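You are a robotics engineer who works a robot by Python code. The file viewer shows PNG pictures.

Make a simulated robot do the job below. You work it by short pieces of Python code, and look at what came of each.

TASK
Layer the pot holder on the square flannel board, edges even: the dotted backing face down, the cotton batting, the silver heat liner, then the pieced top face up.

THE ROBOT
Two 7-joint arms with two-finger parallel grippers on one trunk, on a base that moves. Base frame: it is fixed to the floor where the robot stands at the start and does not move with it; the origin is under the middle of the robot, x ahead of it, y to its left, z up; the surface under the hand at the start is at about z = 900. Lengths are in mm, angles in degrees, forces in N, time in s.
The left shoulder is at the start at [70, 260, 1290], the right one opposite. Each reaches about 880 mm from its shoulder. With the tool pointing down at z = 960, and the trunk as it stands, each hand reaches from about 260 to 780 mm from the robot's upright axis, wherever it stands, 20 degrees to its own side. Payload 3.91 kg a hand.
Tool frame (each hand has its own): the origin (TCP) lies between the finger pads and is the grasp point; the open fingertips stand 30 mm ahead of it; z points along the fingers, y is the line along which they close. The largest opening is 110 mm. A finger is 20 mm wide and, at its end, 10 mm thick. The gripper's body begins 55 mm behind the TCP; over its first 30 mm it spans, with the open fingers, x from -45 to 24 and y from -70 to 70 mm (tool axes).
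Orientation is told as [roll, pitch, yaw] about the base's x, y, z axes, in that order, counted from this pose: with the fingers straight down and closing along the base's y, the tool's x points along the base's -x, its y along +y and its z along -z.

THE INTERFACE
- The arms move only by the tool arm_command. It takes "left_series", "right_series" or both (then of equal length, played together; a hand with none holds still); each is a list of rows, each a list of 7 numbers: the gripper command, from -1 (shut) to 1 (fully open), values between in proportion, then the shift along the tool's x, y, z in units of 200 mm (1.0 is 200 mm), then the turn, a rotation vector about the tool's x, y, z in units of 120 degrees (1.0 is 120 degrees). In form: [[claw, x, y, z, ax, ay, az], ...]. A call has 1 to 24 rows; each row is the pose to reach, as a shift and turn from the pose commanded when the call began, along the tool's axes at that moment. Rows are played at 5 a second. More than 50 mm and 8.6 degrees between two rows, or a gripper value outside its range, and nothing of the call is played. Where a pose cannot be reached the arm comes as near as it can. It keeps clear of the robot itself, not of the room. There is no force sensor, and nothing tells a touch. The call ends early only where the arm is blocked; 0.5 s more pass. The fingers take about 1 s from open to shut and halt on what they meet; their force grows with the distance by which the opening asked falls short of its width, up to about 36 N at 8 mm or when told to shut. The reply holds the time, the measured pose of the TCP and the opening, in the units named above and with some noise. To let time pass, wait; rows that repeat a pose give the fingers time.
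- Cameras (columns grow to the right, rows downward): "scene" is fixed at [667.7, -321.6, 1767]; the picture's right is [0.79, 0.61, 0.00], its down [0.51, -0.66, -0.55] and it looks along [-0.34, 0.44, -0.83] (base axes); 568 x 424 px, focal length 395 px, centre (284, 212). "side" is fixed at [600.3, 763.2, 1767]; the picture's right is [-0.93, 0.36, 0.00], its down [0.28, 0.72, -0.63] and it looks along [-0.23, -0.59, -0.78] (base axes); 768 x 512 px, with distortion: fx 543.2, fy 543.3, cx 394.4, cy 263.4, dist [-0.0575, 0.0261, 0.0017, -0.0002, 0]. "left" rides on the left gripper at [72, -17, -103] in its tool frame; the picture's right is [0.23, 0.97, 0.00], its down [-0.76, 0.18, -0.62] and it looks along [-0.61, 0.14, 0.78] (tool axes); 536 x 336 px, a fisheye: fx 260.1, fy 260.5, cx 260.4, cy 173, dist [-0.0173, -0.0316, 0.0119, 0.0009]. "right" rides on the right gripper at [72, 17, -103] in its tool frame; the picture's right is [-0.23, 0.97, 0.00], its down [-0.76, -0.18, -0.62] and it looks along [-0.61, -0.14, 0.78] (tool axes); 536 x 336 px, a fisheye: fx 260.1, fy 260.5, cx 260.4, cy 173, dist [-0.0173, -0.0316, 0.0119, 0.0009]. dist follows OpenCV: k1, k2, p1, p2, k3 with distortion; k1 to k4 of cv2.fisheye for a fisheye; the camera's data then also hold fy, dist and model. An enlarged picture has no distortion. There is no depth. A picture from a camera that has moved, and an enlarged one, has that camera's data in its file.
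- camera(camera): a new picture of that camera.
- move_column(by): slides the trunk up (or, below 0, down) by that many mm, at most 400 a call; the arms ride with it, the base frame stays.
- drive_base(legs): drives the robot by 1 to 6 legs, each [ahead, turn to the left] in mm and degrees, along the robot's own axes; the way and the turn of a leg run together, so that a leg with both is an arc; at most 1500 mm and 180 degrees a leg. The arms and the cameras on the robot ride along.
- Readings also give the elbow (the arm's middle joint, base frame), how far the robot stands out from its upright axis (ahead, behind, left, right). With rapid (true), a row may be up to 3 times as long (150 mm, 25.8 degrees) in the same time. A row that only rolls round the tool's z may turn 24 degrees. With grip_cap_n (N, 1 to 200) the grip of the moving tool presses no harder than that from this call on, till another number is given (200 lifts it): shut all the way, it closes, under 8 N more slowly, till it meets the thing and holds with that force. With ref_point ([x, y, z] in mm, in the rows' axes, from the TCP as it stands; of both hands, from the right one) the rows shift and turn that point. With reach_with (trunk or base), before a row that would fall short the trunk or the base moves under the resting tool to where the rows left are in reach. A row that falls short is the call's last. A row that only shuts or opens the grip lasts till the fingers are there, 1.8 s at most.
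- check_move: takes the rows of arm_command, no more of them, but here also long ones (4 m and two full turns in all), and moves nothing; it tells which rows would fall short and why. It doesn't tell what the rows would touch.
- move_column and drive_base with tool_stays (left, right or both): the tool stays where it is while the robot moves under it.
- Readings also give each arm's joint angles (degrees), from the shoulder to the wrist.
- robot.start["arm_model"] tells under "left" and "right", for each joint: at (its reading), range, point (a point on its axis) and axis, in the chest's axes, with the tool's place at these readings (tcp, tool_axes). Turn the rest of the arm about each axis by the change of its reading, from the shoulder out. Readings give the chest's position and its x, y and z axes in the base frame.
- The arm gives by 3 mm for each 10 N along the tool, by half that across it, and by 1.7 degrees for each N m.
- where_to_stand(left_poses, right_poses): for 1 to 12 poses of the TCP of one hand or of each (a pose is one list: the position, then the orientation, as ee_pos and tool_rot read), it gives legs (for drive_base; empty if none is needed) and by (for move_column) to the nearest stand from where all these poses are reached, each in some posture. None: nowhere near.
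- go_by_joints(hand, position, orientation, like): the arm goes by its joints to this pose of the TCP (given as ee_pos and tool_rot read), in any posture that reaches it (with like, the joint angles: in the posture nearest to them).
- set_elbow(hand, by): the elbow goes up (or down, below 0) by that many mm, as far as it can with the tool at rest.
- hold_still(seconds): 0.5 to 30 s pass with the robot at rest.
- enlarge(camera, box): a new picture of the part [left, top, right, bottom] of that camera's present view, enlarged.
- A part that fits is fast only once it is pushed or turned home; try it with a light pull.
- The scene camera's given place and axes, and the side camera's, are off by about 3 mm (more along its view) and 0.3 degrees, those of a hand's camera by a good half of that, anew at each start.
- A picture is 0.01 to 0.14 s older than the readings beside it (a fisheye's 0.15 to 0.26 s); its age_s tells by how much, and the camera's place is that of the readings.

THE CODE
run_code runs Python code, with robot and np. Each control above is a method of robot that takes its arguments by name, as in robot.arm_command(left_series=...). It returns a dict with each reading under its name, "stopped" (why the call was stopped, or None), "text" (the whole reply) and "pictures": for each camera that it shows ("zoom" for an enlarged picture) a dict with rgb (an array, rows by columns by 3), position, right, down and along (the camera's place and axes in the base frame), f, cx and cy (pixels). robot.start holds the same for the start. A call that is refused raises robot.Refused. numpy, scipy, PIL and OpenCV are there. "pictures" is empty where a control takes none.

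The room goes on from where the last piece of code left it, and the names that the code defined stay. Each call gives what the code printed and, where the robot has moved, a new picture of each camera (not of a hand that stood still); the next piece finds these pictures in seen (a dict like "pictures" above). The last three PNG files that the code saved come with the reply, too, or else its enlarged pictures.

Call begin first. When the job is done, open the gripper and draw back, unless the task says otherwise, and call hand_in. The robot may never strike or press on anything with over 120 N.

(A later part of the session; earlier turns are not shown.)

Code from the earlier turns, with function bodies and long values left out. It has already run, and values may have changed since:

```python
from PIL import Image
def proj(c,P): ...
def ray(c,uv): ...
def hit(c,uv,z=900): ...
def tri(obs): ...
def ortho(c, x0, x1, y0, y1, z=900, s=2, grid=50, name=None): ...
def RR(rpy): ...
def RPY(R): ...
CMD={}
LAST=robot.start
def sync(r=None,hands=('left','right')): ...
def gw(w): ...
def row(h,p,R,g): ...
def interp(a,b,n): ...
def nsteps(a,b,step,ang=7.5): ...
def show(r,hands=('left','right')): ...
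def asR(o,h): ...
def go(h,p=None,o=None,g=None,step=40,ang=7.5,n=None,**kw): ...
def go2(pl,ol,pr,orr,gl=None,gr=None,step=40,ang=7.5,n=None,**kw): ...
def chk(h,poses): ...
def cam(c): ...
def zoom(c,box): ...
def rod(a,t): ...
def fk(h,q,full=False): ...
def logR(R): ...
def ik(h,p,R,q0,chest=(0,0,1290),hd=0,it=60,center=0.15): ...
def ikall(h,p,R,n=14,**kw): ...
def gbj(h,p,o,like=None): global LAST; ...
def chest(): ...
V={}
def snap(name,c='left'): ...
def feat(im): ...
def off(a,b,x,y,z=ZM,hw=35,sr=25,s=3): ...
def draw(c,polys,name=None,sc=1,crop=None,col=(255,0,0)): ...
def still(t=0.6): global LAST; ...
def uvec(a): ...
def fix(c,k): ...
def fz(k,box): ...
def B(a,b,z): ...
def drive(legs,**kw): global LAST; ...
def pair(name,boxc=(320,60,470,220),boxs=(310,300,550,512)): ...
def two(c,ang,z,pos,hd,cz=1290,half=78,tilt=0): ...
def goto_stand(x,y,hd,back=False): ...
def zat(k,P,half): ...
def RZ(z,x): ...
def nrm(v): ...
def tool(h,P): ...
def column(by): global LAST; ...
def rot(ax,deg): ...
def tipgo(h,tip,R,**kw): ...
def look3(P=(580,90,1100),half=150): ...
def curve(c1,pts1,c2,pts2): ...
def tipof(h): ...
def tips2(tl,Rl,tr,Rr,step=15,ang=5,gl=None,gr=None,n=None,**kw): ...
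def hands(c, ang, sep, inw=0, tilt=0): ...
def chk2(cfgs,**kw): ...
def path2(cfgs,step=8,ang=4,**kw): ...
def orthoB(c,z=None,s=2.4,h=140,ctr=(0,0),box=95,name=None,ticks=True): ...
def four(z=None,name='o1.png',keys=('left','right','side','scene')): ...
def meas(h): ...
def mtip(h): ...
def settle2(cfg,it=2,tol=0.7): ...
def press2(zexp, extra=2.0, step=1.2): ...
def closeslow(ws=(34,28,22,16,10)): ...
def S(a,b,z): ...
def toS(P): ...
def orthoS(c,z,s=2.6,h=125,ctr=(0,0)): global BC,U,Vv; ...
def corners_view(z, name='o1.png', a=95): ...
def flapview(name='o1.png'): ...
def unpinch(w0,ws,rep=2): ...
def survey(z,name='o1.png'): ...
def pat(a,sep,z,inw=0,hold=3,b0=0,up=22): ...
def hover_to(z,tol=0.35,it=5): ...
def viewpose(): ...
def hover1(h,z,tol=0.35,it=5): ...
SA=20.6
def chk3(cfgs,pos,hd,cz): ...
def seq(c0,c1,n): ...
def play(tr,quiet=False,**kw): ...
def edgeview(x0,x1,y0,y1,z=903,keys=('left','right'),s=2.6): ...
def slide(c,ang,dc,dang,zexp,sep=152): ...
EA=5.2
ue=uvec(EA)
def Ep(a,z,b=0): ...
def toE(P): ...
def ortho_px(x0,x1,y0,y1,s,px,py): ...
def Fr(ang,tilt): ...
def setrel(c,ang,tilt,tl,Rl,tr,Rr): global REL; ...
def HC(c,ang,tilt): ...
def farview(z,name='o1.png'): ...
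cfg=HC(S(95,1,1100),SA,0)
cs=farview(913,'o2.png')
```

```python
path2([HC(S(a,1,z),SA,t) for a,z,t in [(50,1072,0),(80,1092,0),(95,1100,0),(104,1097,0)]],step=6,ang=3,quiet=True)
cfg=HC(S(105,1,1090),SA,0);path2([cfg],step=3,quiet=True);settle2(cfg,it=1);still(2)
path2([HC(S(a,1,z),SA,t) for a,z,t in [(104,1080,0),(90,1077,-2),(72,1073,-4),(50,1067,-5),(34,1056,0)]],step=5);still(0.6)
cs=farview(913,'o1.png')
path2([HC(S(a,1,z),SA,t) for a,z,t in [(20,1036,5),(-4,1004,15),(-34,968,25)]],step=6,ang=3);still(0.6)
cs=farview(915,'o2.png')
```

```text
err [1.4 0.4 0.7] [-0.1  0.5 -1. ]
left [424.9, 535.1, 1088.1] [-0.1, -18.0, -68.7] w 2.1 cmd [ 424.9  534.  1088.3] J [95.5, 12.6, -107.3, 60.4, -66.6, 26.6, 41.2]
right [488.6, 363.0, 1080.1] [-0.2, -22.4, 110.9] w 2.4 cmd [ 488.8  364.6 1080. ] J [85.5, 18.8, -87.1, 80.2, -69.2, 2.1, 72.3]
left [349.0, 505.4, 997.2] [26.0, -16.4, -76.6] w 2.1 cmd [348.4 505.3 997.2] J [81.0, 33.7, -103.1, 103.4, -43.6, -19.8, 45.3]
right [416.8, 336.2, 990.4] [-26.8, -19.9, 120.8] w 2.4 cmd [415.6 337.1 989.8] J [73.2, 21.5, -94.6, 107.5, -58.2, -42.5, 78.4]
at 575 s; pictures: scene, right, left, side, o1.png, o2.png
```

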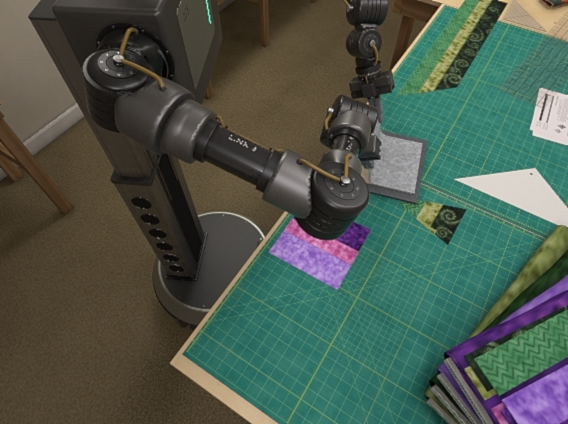

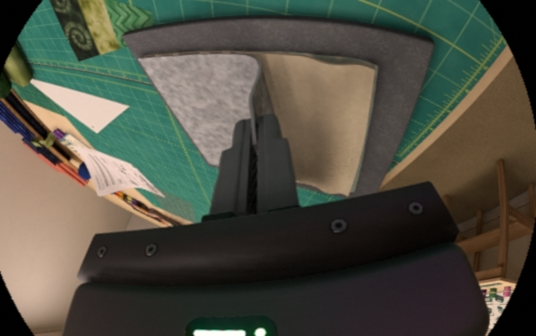

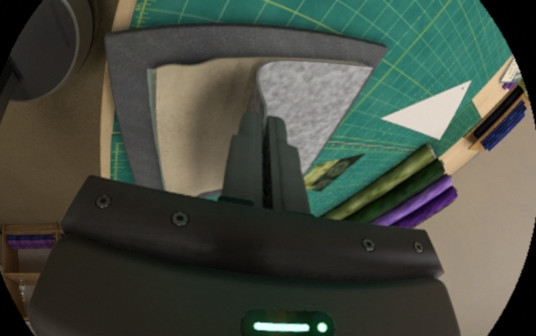

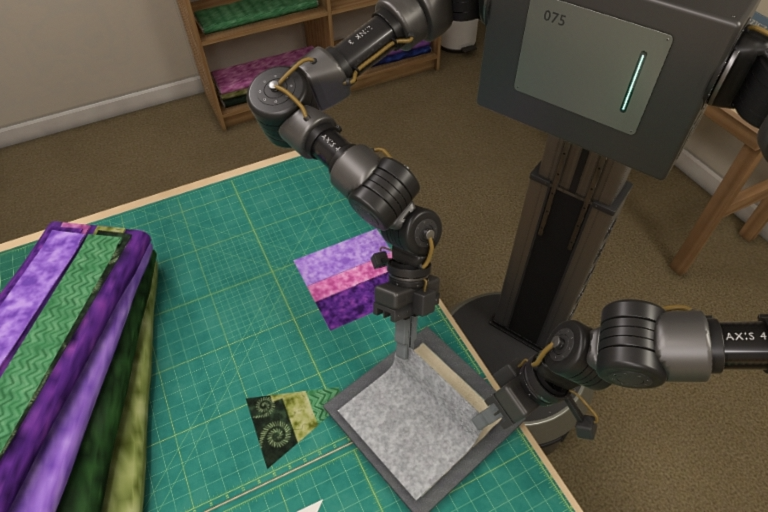

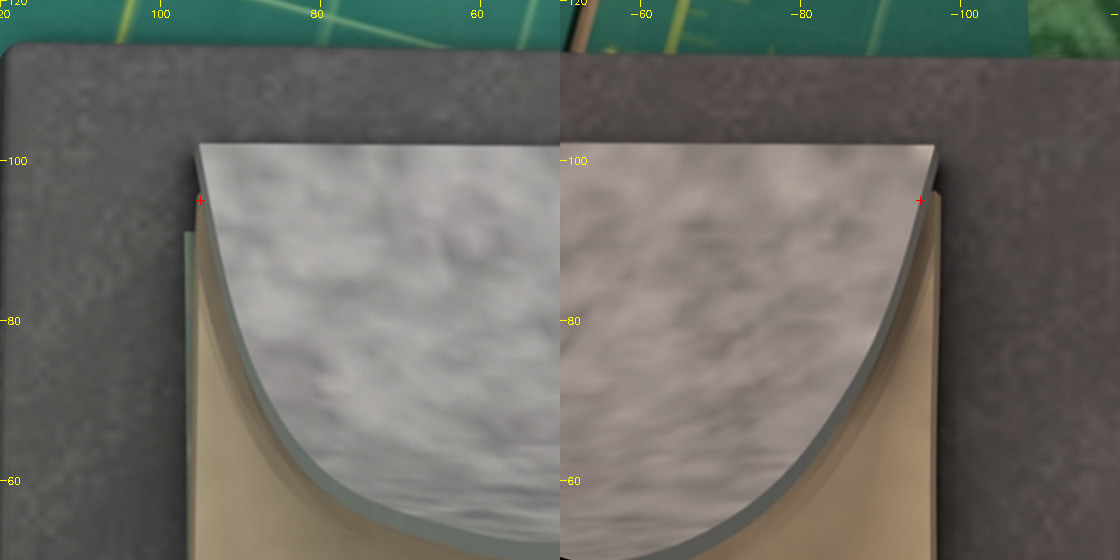

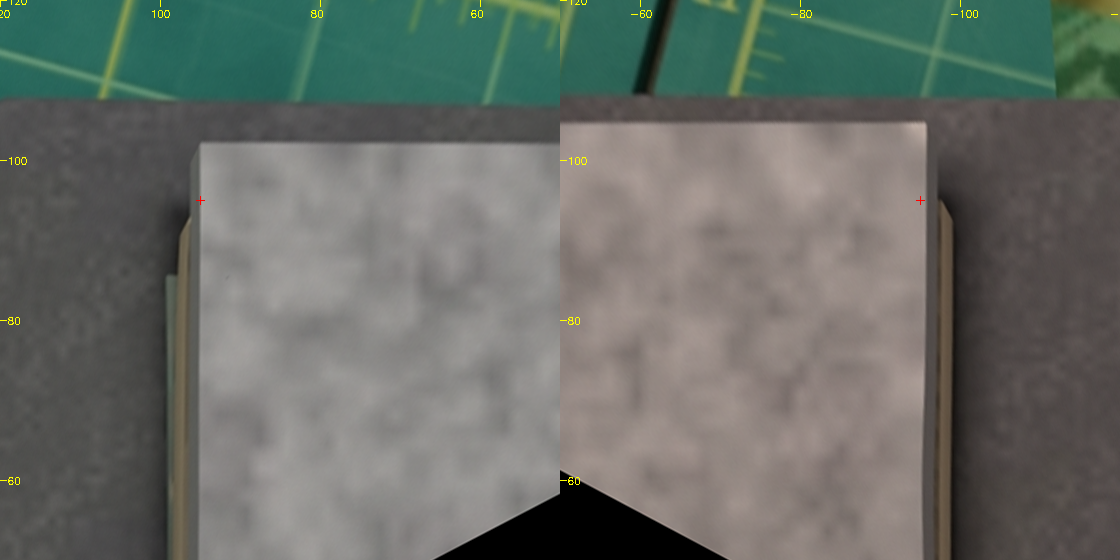

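```python
path2([HC(S(a,0.5,z),SA,t) for a,z,t in [(-52,945,32),(-64,933,36),(-69,931,36)]],step=4,ang=3);still(0.6)
print(toS(mtip('left')),toS(mtip('right')))
def sideview(z=915,name='o2.png'):
    c=fz('side',[330,330,520,512]);Image.fromarray(orthoS(c,z,s=4)).save(name);return c
cs=farview(915,'o1.png');c=sideview();flapview('o3.png')
```

```text
left [310.0, 491.0, 957.7] [37.3, -15.0, -79.5] w 2.1 cmd [310.9 490.6 957.1] J [71.4, 39.8, -106.5, 112.3, -24.5, -36.7, 30.1]
right [379.6, 321.3, 949.7] [-38.2, -17.6, 124.6] w 2.4 cmd [379.3 322.9 950.5] J [66.8, 20.0, -102.4, 112.5, -47.0, -63.9, 71.5]
[-71.7  83.8 934.4] [-66.9 -78.9 927.2]
at 579 s; pictures: scene, right, left, side, o1.png, o2.png, o3.png
```

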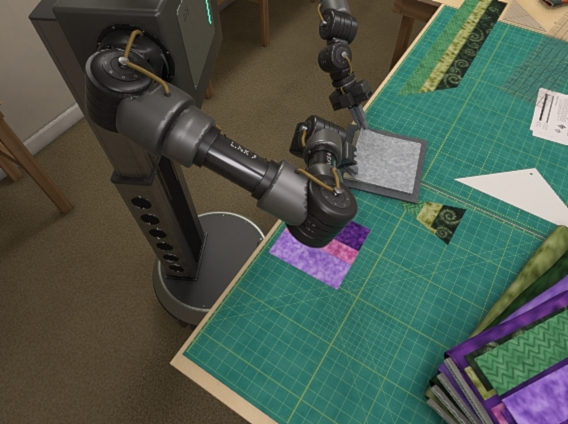

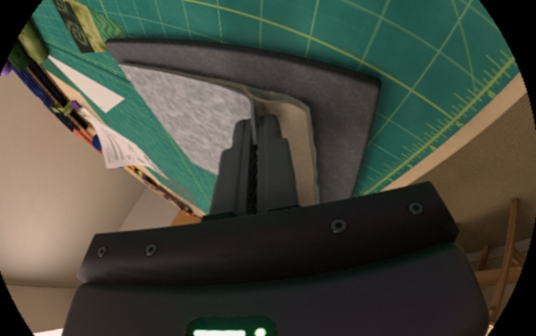

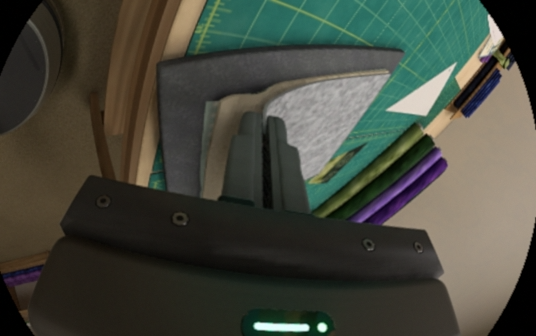

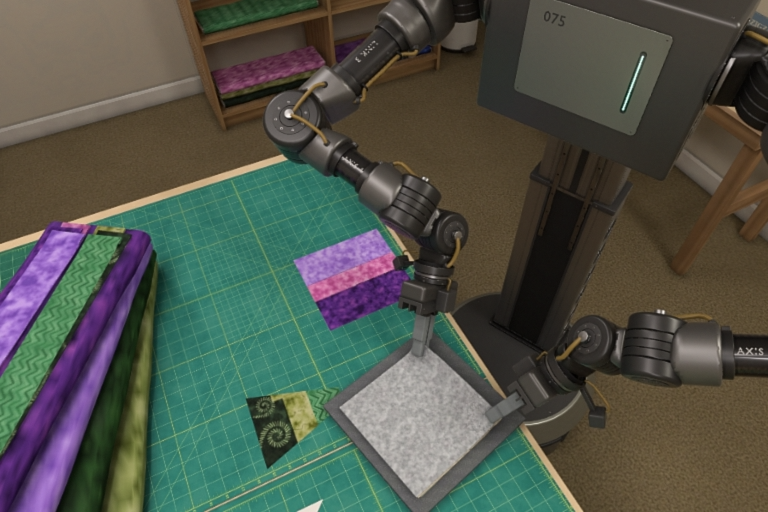

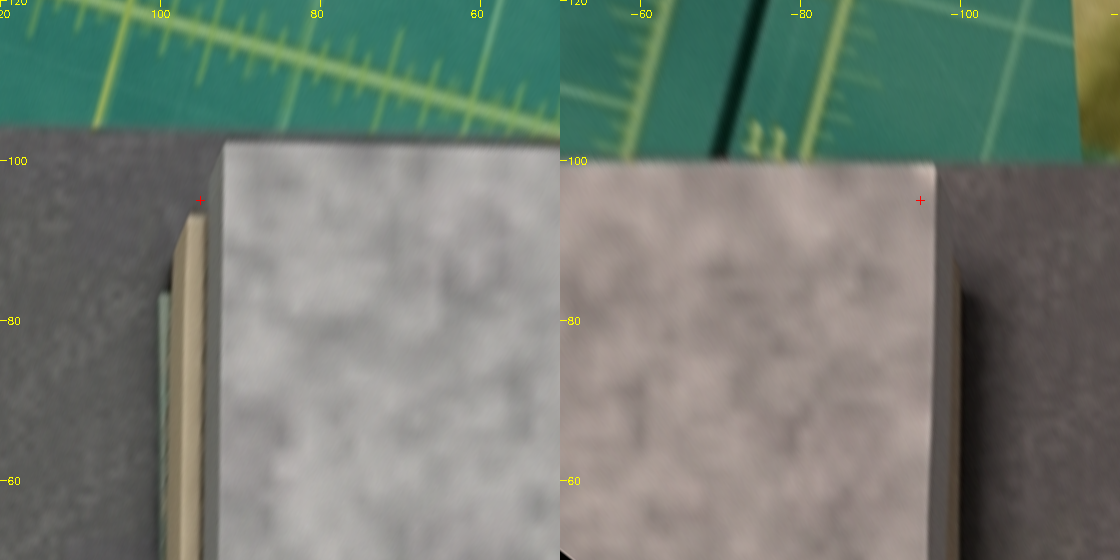

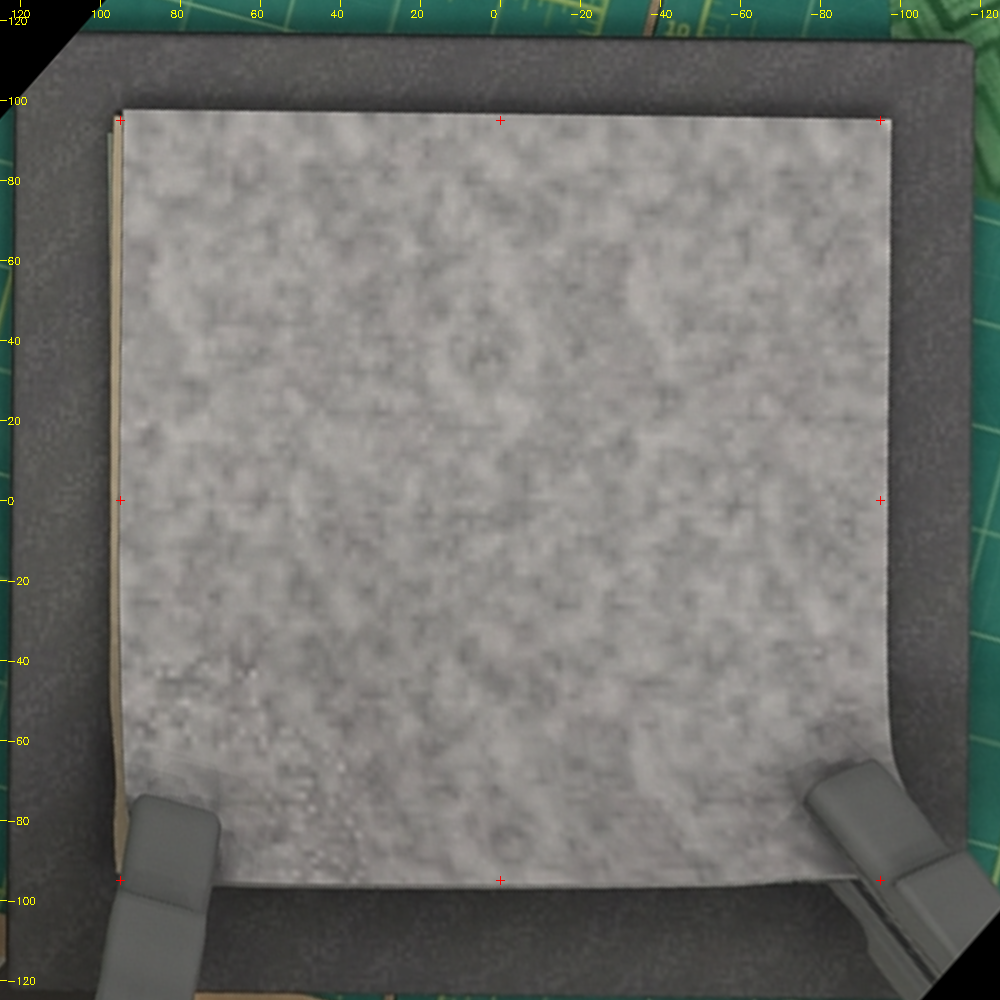

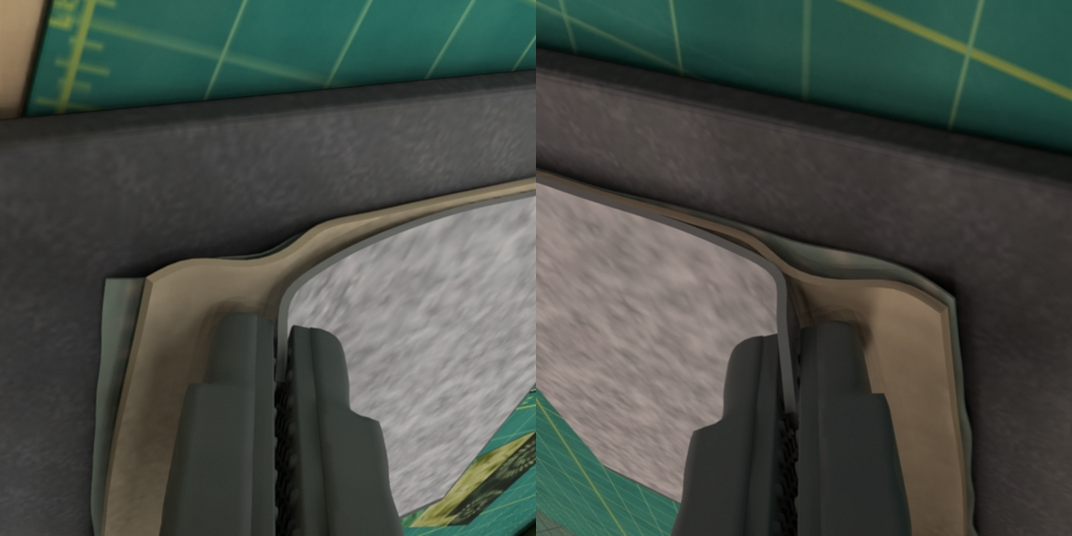

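```python
uS,vS=uvec(SA),uvec(SA+90)
go2(CMD['left'][0]-uS*2+vS*2+[0,0,-1],None,CMD['right'][0]-uS*1+vS*2+[0,0,1.5],None,n=3,quiet=True)
def release(tilt,w=14):
    d=Fr(SA,tilt)@np.array([0,0,-1.]);n_=Fr(SA,tilt)@np.array([1.,0,0])
    go2(CMD['left'][0]+n_*3,None,CMD['right'][0]+n_*3,None,gl=gw(w),gr=gw(w),n=4,quiet=True)
    back=-d*32-uS*6
    go2(CMD['left'][0]+back,None,CMD['right'][0]+back,None,step=4,quiet=True);still(0.8)
release(36);flapview('o3.png')
tips2(*hands(S(-60,0,1000),SA,230,15,20),step=20,quiet=True)
tips2(*hands(S(-15,0,1060),SA,330,10,0),step=25,gl=1,gr=1,quiet=True);still(0.8)
cs=survey(915)
```

```text
at 589 s; pictures: scene, right, left, side, o3.png, o1.png
```

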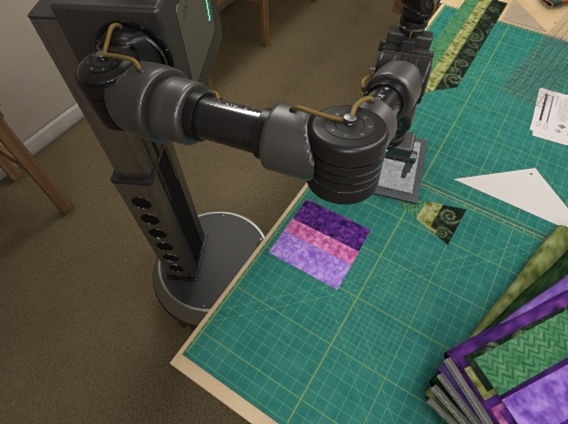

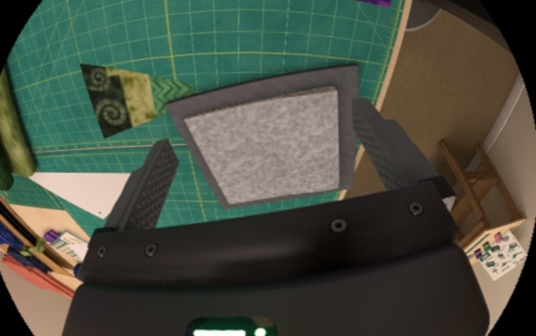

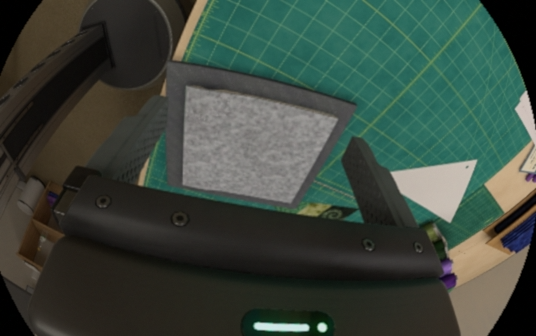

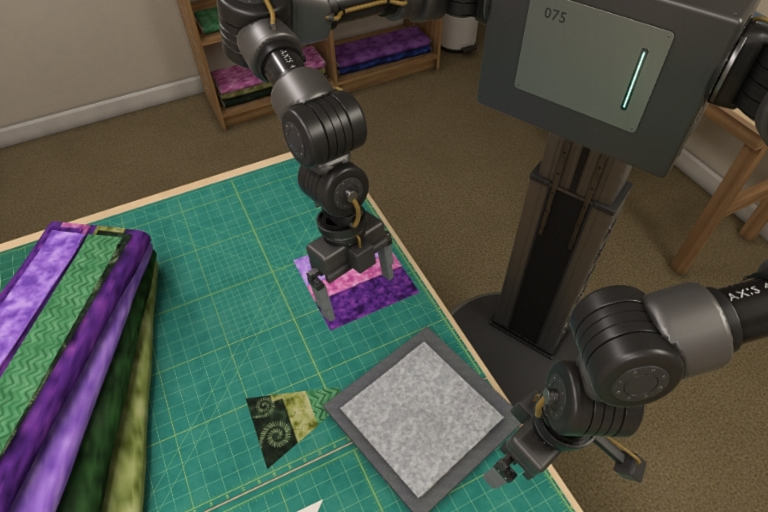

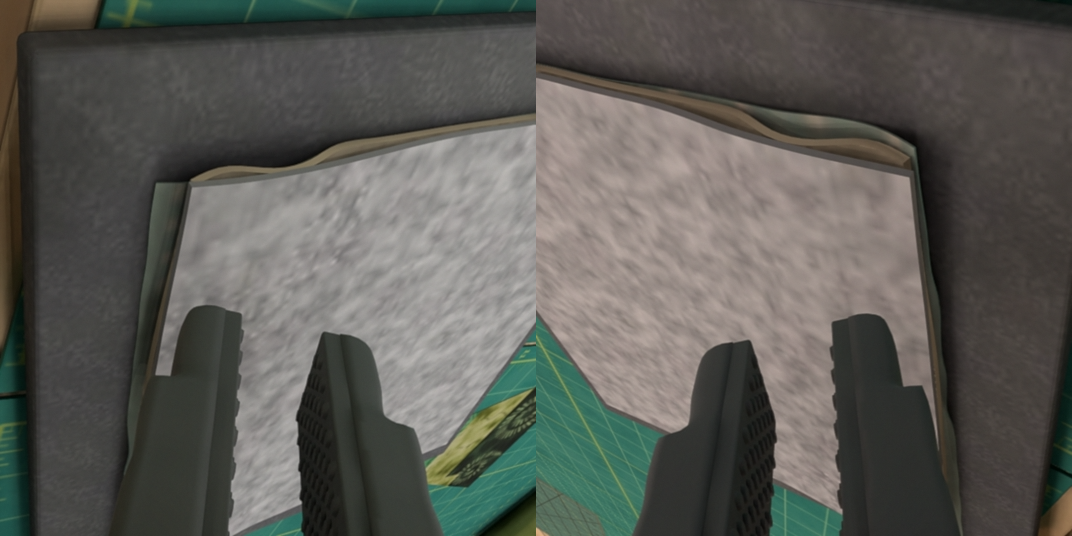

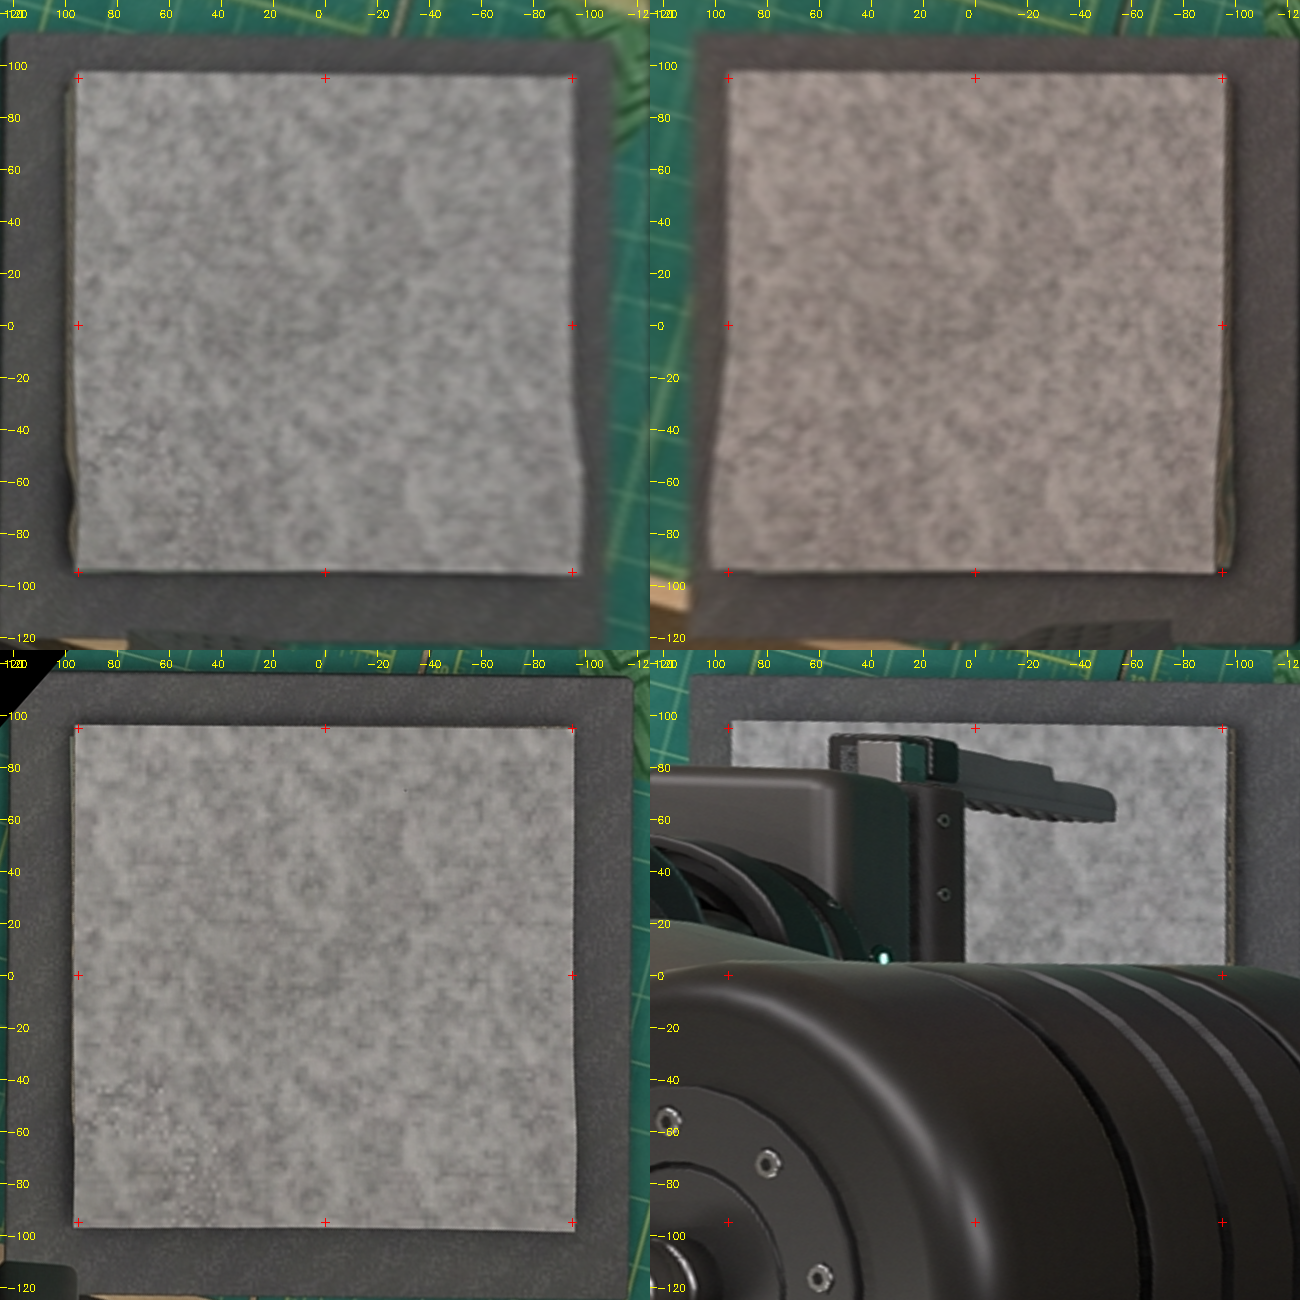

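```python
V['lin_side']=cs['side']
p=np.array(LAST['chest position']);p[2]=1080
tips2(*hands(p+uvec(33)*520,33,240,10,0),step=25,gl=-1,gr=-1,quiet=True)
goto_stand(-262,55,5,back=True)
column(1320-LAST['chest position'][2])
tips2(*hands([360,108,1000],5.5,260,10,0),step=25,quiet=True);still(0.8)
cs=edgeview(280,560,-10,240,z=902.5)
```

```text
[[0.0, -21.2], [-214.4, 0.0], [0.0, -6.4]]
[-266.6, 55.5, 4.8] [-266.1, 55.8, 1361.5] [577.0, 284.0, 459.0, 448.0]
left [237.9, 229.4, 1108.9] [-0.2, -10.0, -84.7] w 0.0 cmd [ 237.9  229.4 1108.9] J [98.7, 24.8, -102.0, 102.5, -70.2, 8.1, 79.0]
right [263.3, -20.8, 1108.3] [-0.4, -10.0, 95.3] w 0.3 cmd [ 263.3  -20.8 1108.3] J [99.4, 23.2, -103.3, 101.5, -68.9, 8.3, 78.9]
[-265.8, 54.9, 1321.6]
left [238.7, 230.3, 1067.7] [-0.2, -10.0, -84.7] w 0.0 cmd [ 238.7  230.3 1067.7] J [98.5, 24.7, -102.0, 102.4, -70.2, 7.9, 78.9]
right [263.5, -21.7, 1067.2] [-0.4, -10.1, 95.3] w 0.3 cmd [ 263.5  -21.7 1067.2] J [99.1, 23.2, -103.2, 101.4, -68.9, 8.1, 78.8]
at 600 s; pictures: scene, right, left, side, o1.png
```

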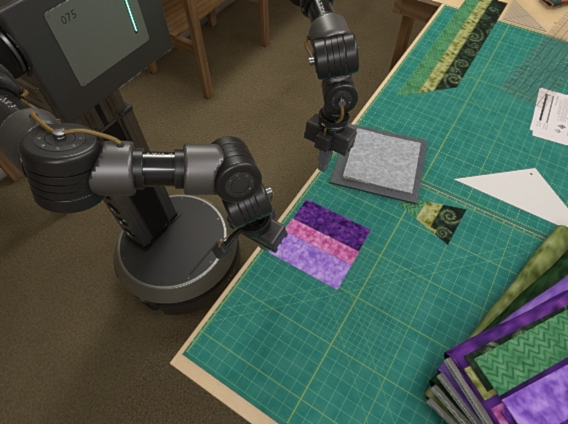

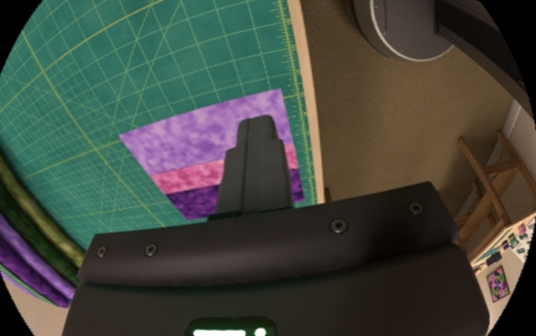

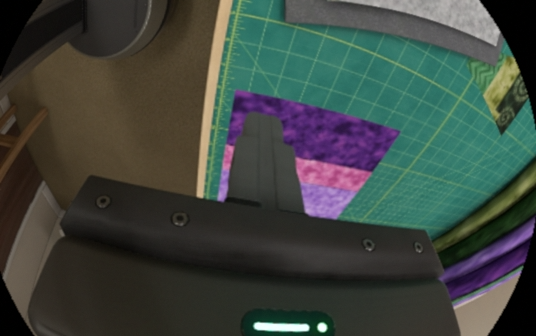

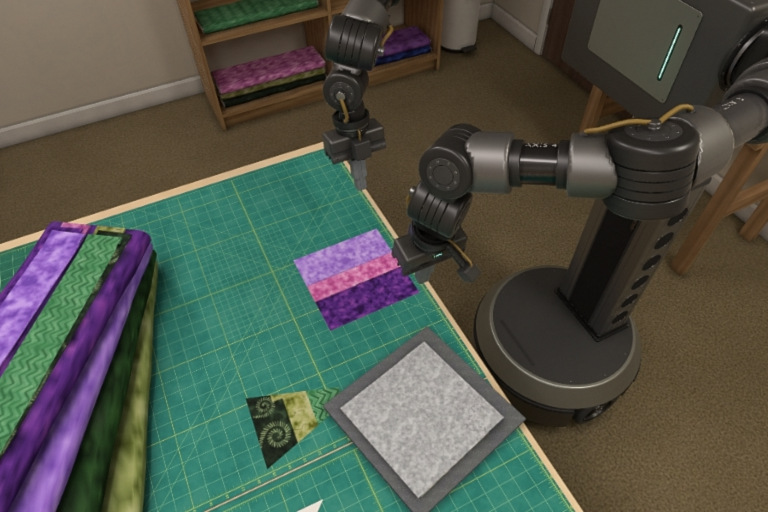

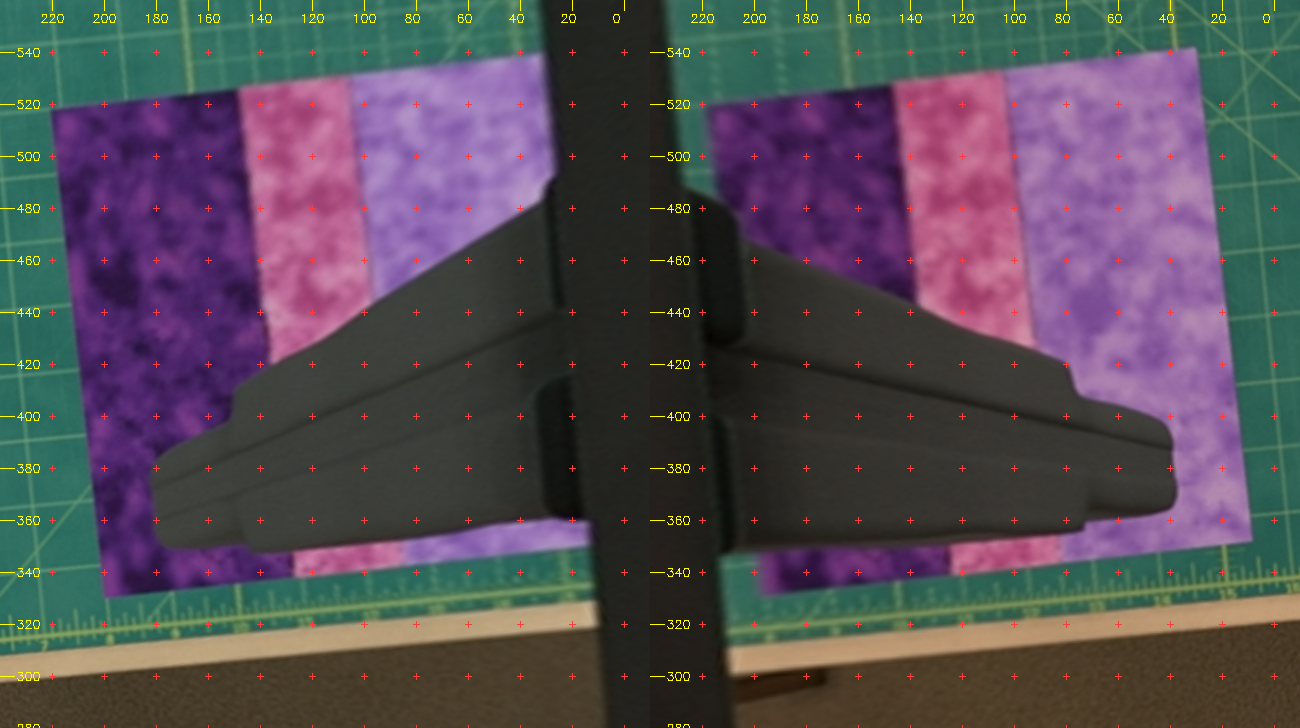

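```python
slide([383,109],6.4,(-54*ue)[:2],-1.2,902.7)
TE=np.array([310.5,102,0])
tips2(*hands(Ep(0,980),5.2,250,10),step=25,quiet=True);still(0.6)
cs=edgeview(250,510,-10,240,z=902.5)
```

```text
[383. 109. 903.] [13, 12]
err [-0.7 -0.6  0.2] [ 0.9  0.3 -0.9]
 left z 904.4 cmd 904.5 st 0.0 right z 905.2 cmd 905.1 st 0.0
 left z 904.8 cmd 903.3 st 0.0 right z 904.9 cmd 903.9 st 0.0
 left z 903.1 cmd 902.1 st 0.0 right z 903.9 cmd 902.7 st 0.0
 left z 902.9 cmd 900.9 st 1.0 right z 903.8 cmd 901.5 st 1.1
 left z 902.9 cmd 899.7 st 2.2 right z 903.8 cmd 900.3 st 2.3
left [322.3, 178.5, 932.0] [0.3, -0.5, -84.8] w 0.0 cmd [321.9 179.9 929.7] J [84.6, 1.5, -108.7, 59.0, -70.5, 4.9, 59.5]
right [337.0, 29.6, 931.8] [-0.1, 0.3, 95.5] w 0.3 cmd [337.5  28.4 930.3] J [87.0, 0.7, -115.2, 60.1, -66.5, 9.5, 61.6]
moved [-51.57928829  -4.93664593  -0.89867494] [-55.24396831  -5.04620657  -1.99990861] wanted [-52.19419477  -4.73330689   0.        ] [-55.36132028  -5.05501177   0.        ]
at 615 s; pictures: scene, right, left, side, o1.png
```

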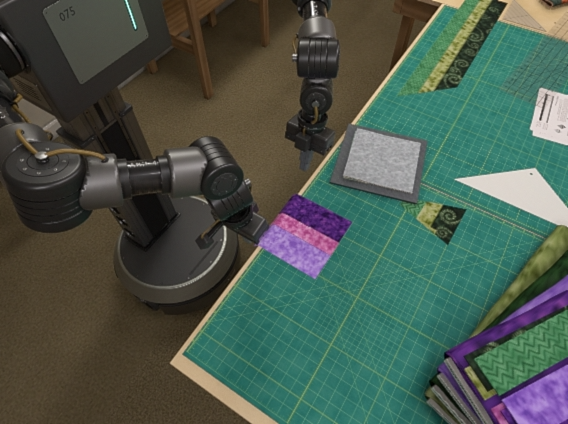

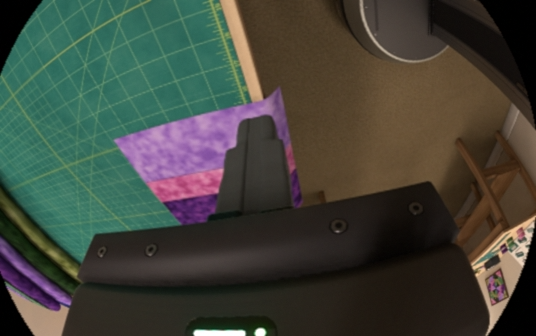

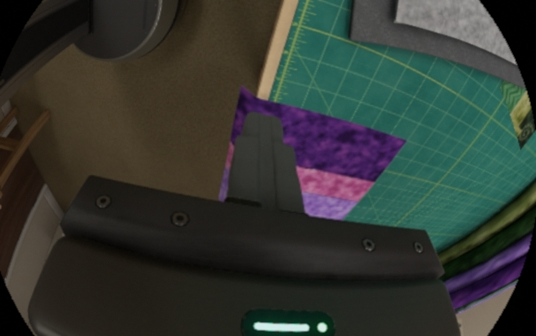

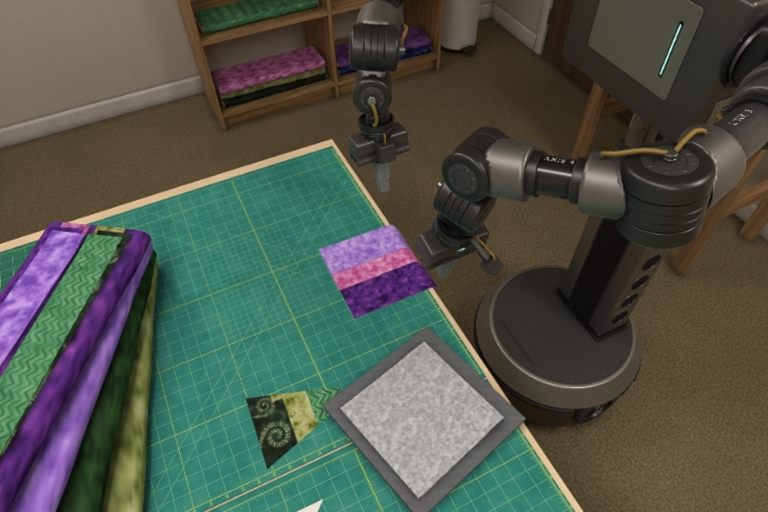

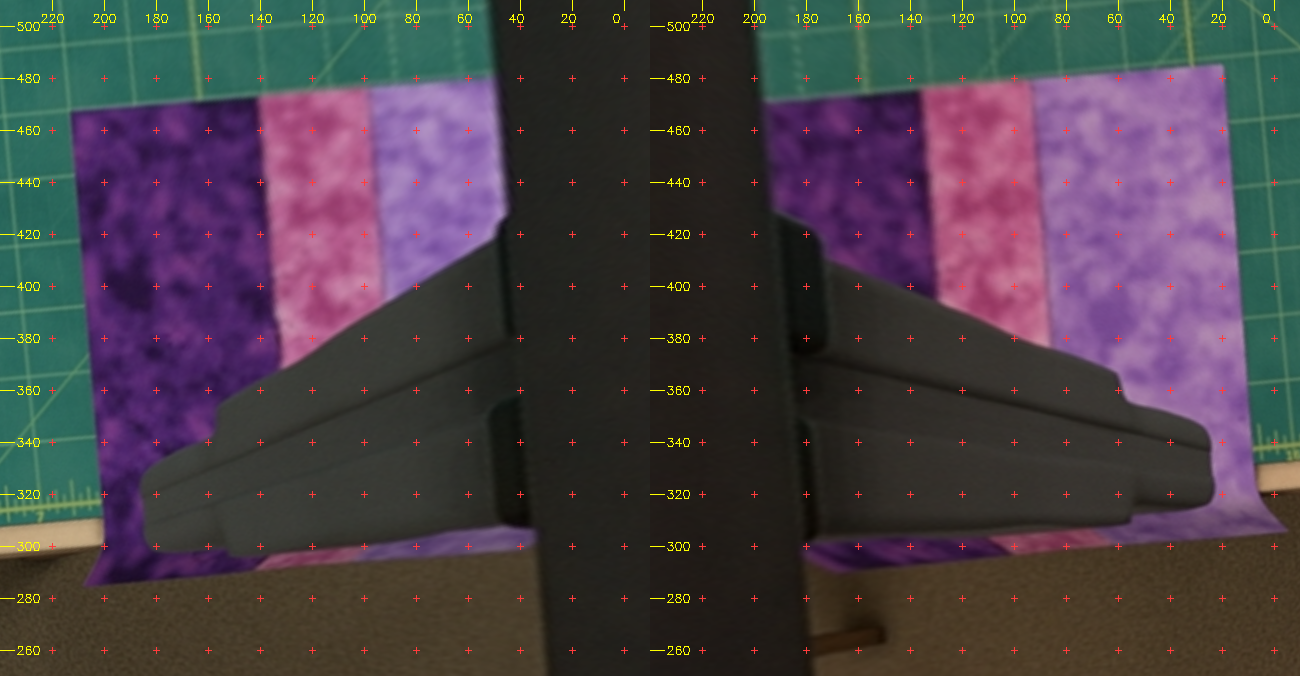

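```python
column(60)
cf=[hands(Ep(-55,990),EA,170,20,25),hands(Ep(-60,950),EA,165,20,50),hands(Ep(-50,900),EA,160,20,78)]
for c_ in cf: tips2(*c_,step=15,ang=5,gl=gw(60),gr=gw(60),quiet=True)
still(0.8);show(LAST);print(LAST['left_elbow'],LAST['right_elbow'])
a=zoom('left',[170,20,370,200]);b=zoom('right',[150,20,350,200])
Image.fromarray(np.hstack([a['rgb'],b['rgb']])).save('o1.png')
```

```text
[-267.0, 54.6, 1389.0]
left [299.0, 230.0, 1071.8] [0.0, -10.0, -84.8] w 0.0 cmd [ 299.   230.  1071.8] J [90.1, 19.2, -102.7, 81.9, -68.5, 6.2, 63.8]
right [322.9, -26.1, 1069.5] [0.0, -10.0, 95.0] w 0.3 cmd [ 322.9  -26.1 1069.5] J [92.0, 19.2, -106.7, 82.2, -65.3, 8.5, 64.1]
left [225.9, 185.9, 905.6] [78.8, -4.2, -104.6] w 59.5 cmd [225.1 184.9 905.9] J [36.2, 21.6, -115.6, 84.1, 69.8, -29.8, -40.1]
right [239.9, 5.3, 906.3] [-78.7, -4.0, 115.3] w 59.9 cmd [241.4   5.1 905.9] J [36.6, 22.8, -115.8, 85.1, 69.0, -29.0, -39.9]
[-28.1, 449.8, 1088.7] [38.6, -300.0, 1091.4]
at 623 s; pictures: scene, right, left, side, o1.png
```

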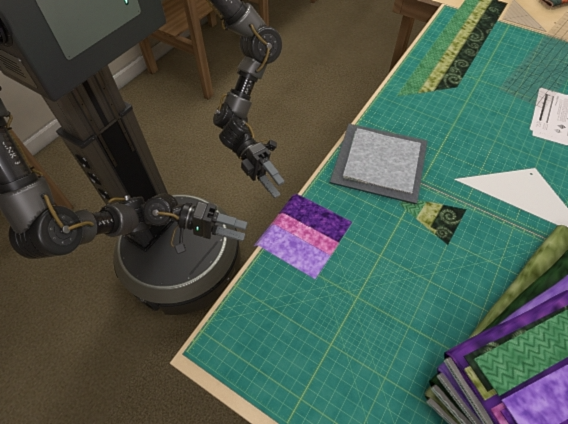

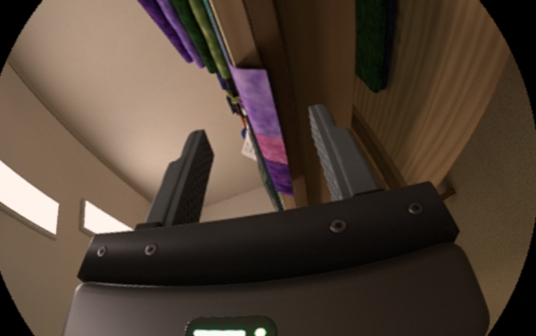

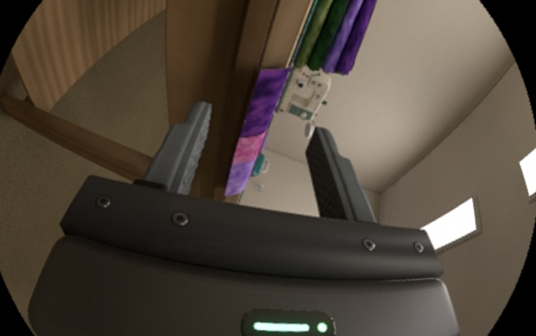

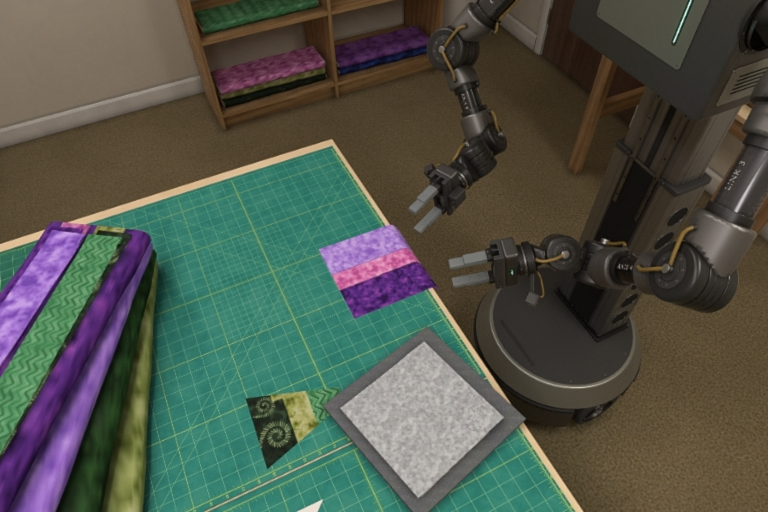

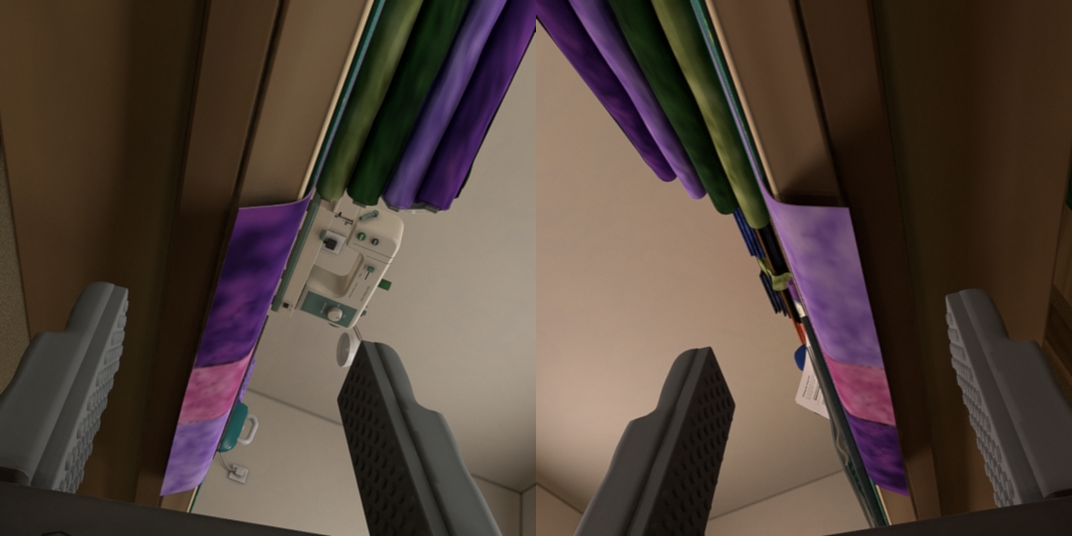

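```python
for nm,o in (('NL',[(a,(240,208)),(b,(371,496))]),('NR',[(b,(312,207)),(a,(161,496))])):
    P,res=tri(o);print(nm,toE(P),res)
for k_,px,py in (('left',20,557),('left',100,549),('right',1262-650,492),('right',1295-650,489)):
    P=ortho_px(250,510,-10,240,2.6,px,py);P[2]=902.5;print(k_,toE(hit(cs[k_],proj(cs[k_],P),899.5)))
# side profile of the left and right edges, taking b as known
def onplane(c,uv,b_):
    d=ray(c,uv);p=c['position'];v=uvec(EA+90);return toE(p+d*((b_-(p-TE)@v)/(d@v)))
print([onplane(a,uv,96.5).tolist() for uv in [(240,208),(275,205),(300,202),(313,190),(302,197)]])
print([onplane(b,uv,-94).tolist() for uv in [(312,207),(270,206),(242,203),(228,188),(243,197)]])
```

```text
NL [-14.9  96.9 886.5] [array([-0.4, -0.2]), array([-0.2,  0. ])]
NR [-14.8 -93.7 883.3] [array([-1.7,  0.4]), array([-0.9, -0.2])]
left [ -2.6 129.8 899.5]
left [ -2.4  98.4 899.5]
right [  1.7 -96.1 899.5]
right [   1.7 -109.   899.5]
[[-14.3, 96.5, 886.6], [-7.3, 96.5, 895.1], [-1.7, 96.5, 901.4], [6.2, 96.5, 903.7], [1.0, 96.5, 901.4]]
[[-15.3, -94.0, 882.9], [-8.1, -94.0, 893.5], [-2.0, -94.0, 900.7], [7.5, -94.0, 903.0], [0.6, -94.0, 899.8]]
at 623 s; pictures: none, as the robot has not moved
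```

```python
TL=85;BB=1.5
def HE(a,z,dl=0,dr=0):
    tl,Rl,tr,Rr=hands(Ep(a,z,BB),EA,160,20,TL);return tl+ue*dl,Rl,tr+ue*dr,Rr
tips2(*HE(-35,904),step=8,gl=gw(56),gr=gw(56),quiet=True)
cfg=HE(-4.5,904,-1,0.5);tips2(*cfg,step=4,quiet=True);settle2(cfg,it=2)
print(toE(mtip('left')),toE(mtip('right')));flapview('o1.png')
def shift2(da,dz,n=2,g=None,dzl=0,dzr=0):
    go2(CMD['left'][0]+ue*da+[0,0,dz+dzl],None,CMD['right'][0]+ue*da+[0,0,dz+dzr],None,n=n,gl=g,gr=g,quiet=True)
shift2(0,7,3,dzl=2);shift2(-3,4);shift2(-2.5,4);still(0.5)
print(toE(mtip('left')),toE(mtip('right')));flapview('o2.png')
shift2(-1.5,4,dzl=-1);shift2(-0.5,5,dzl=-1);still(0.5)
print(toE(mtip('left')),toE(mtip('right')));flapview('o3.png')
```

```text
err [-0.2 -0.4 -1. ] [-1.3 -1.7  1.1]
[ -5.8  81.1 903. ] [ -5.4 -80.1 905.1]
[-10.8  81.2 920.3] [-10.9 -78.  920. ]
[-12.2  81.1 926.9] [-13.4 -78.3 927.5]
at 633 s; pictures: scene, right, left, side, o1.png, o2.png, o3.png
```

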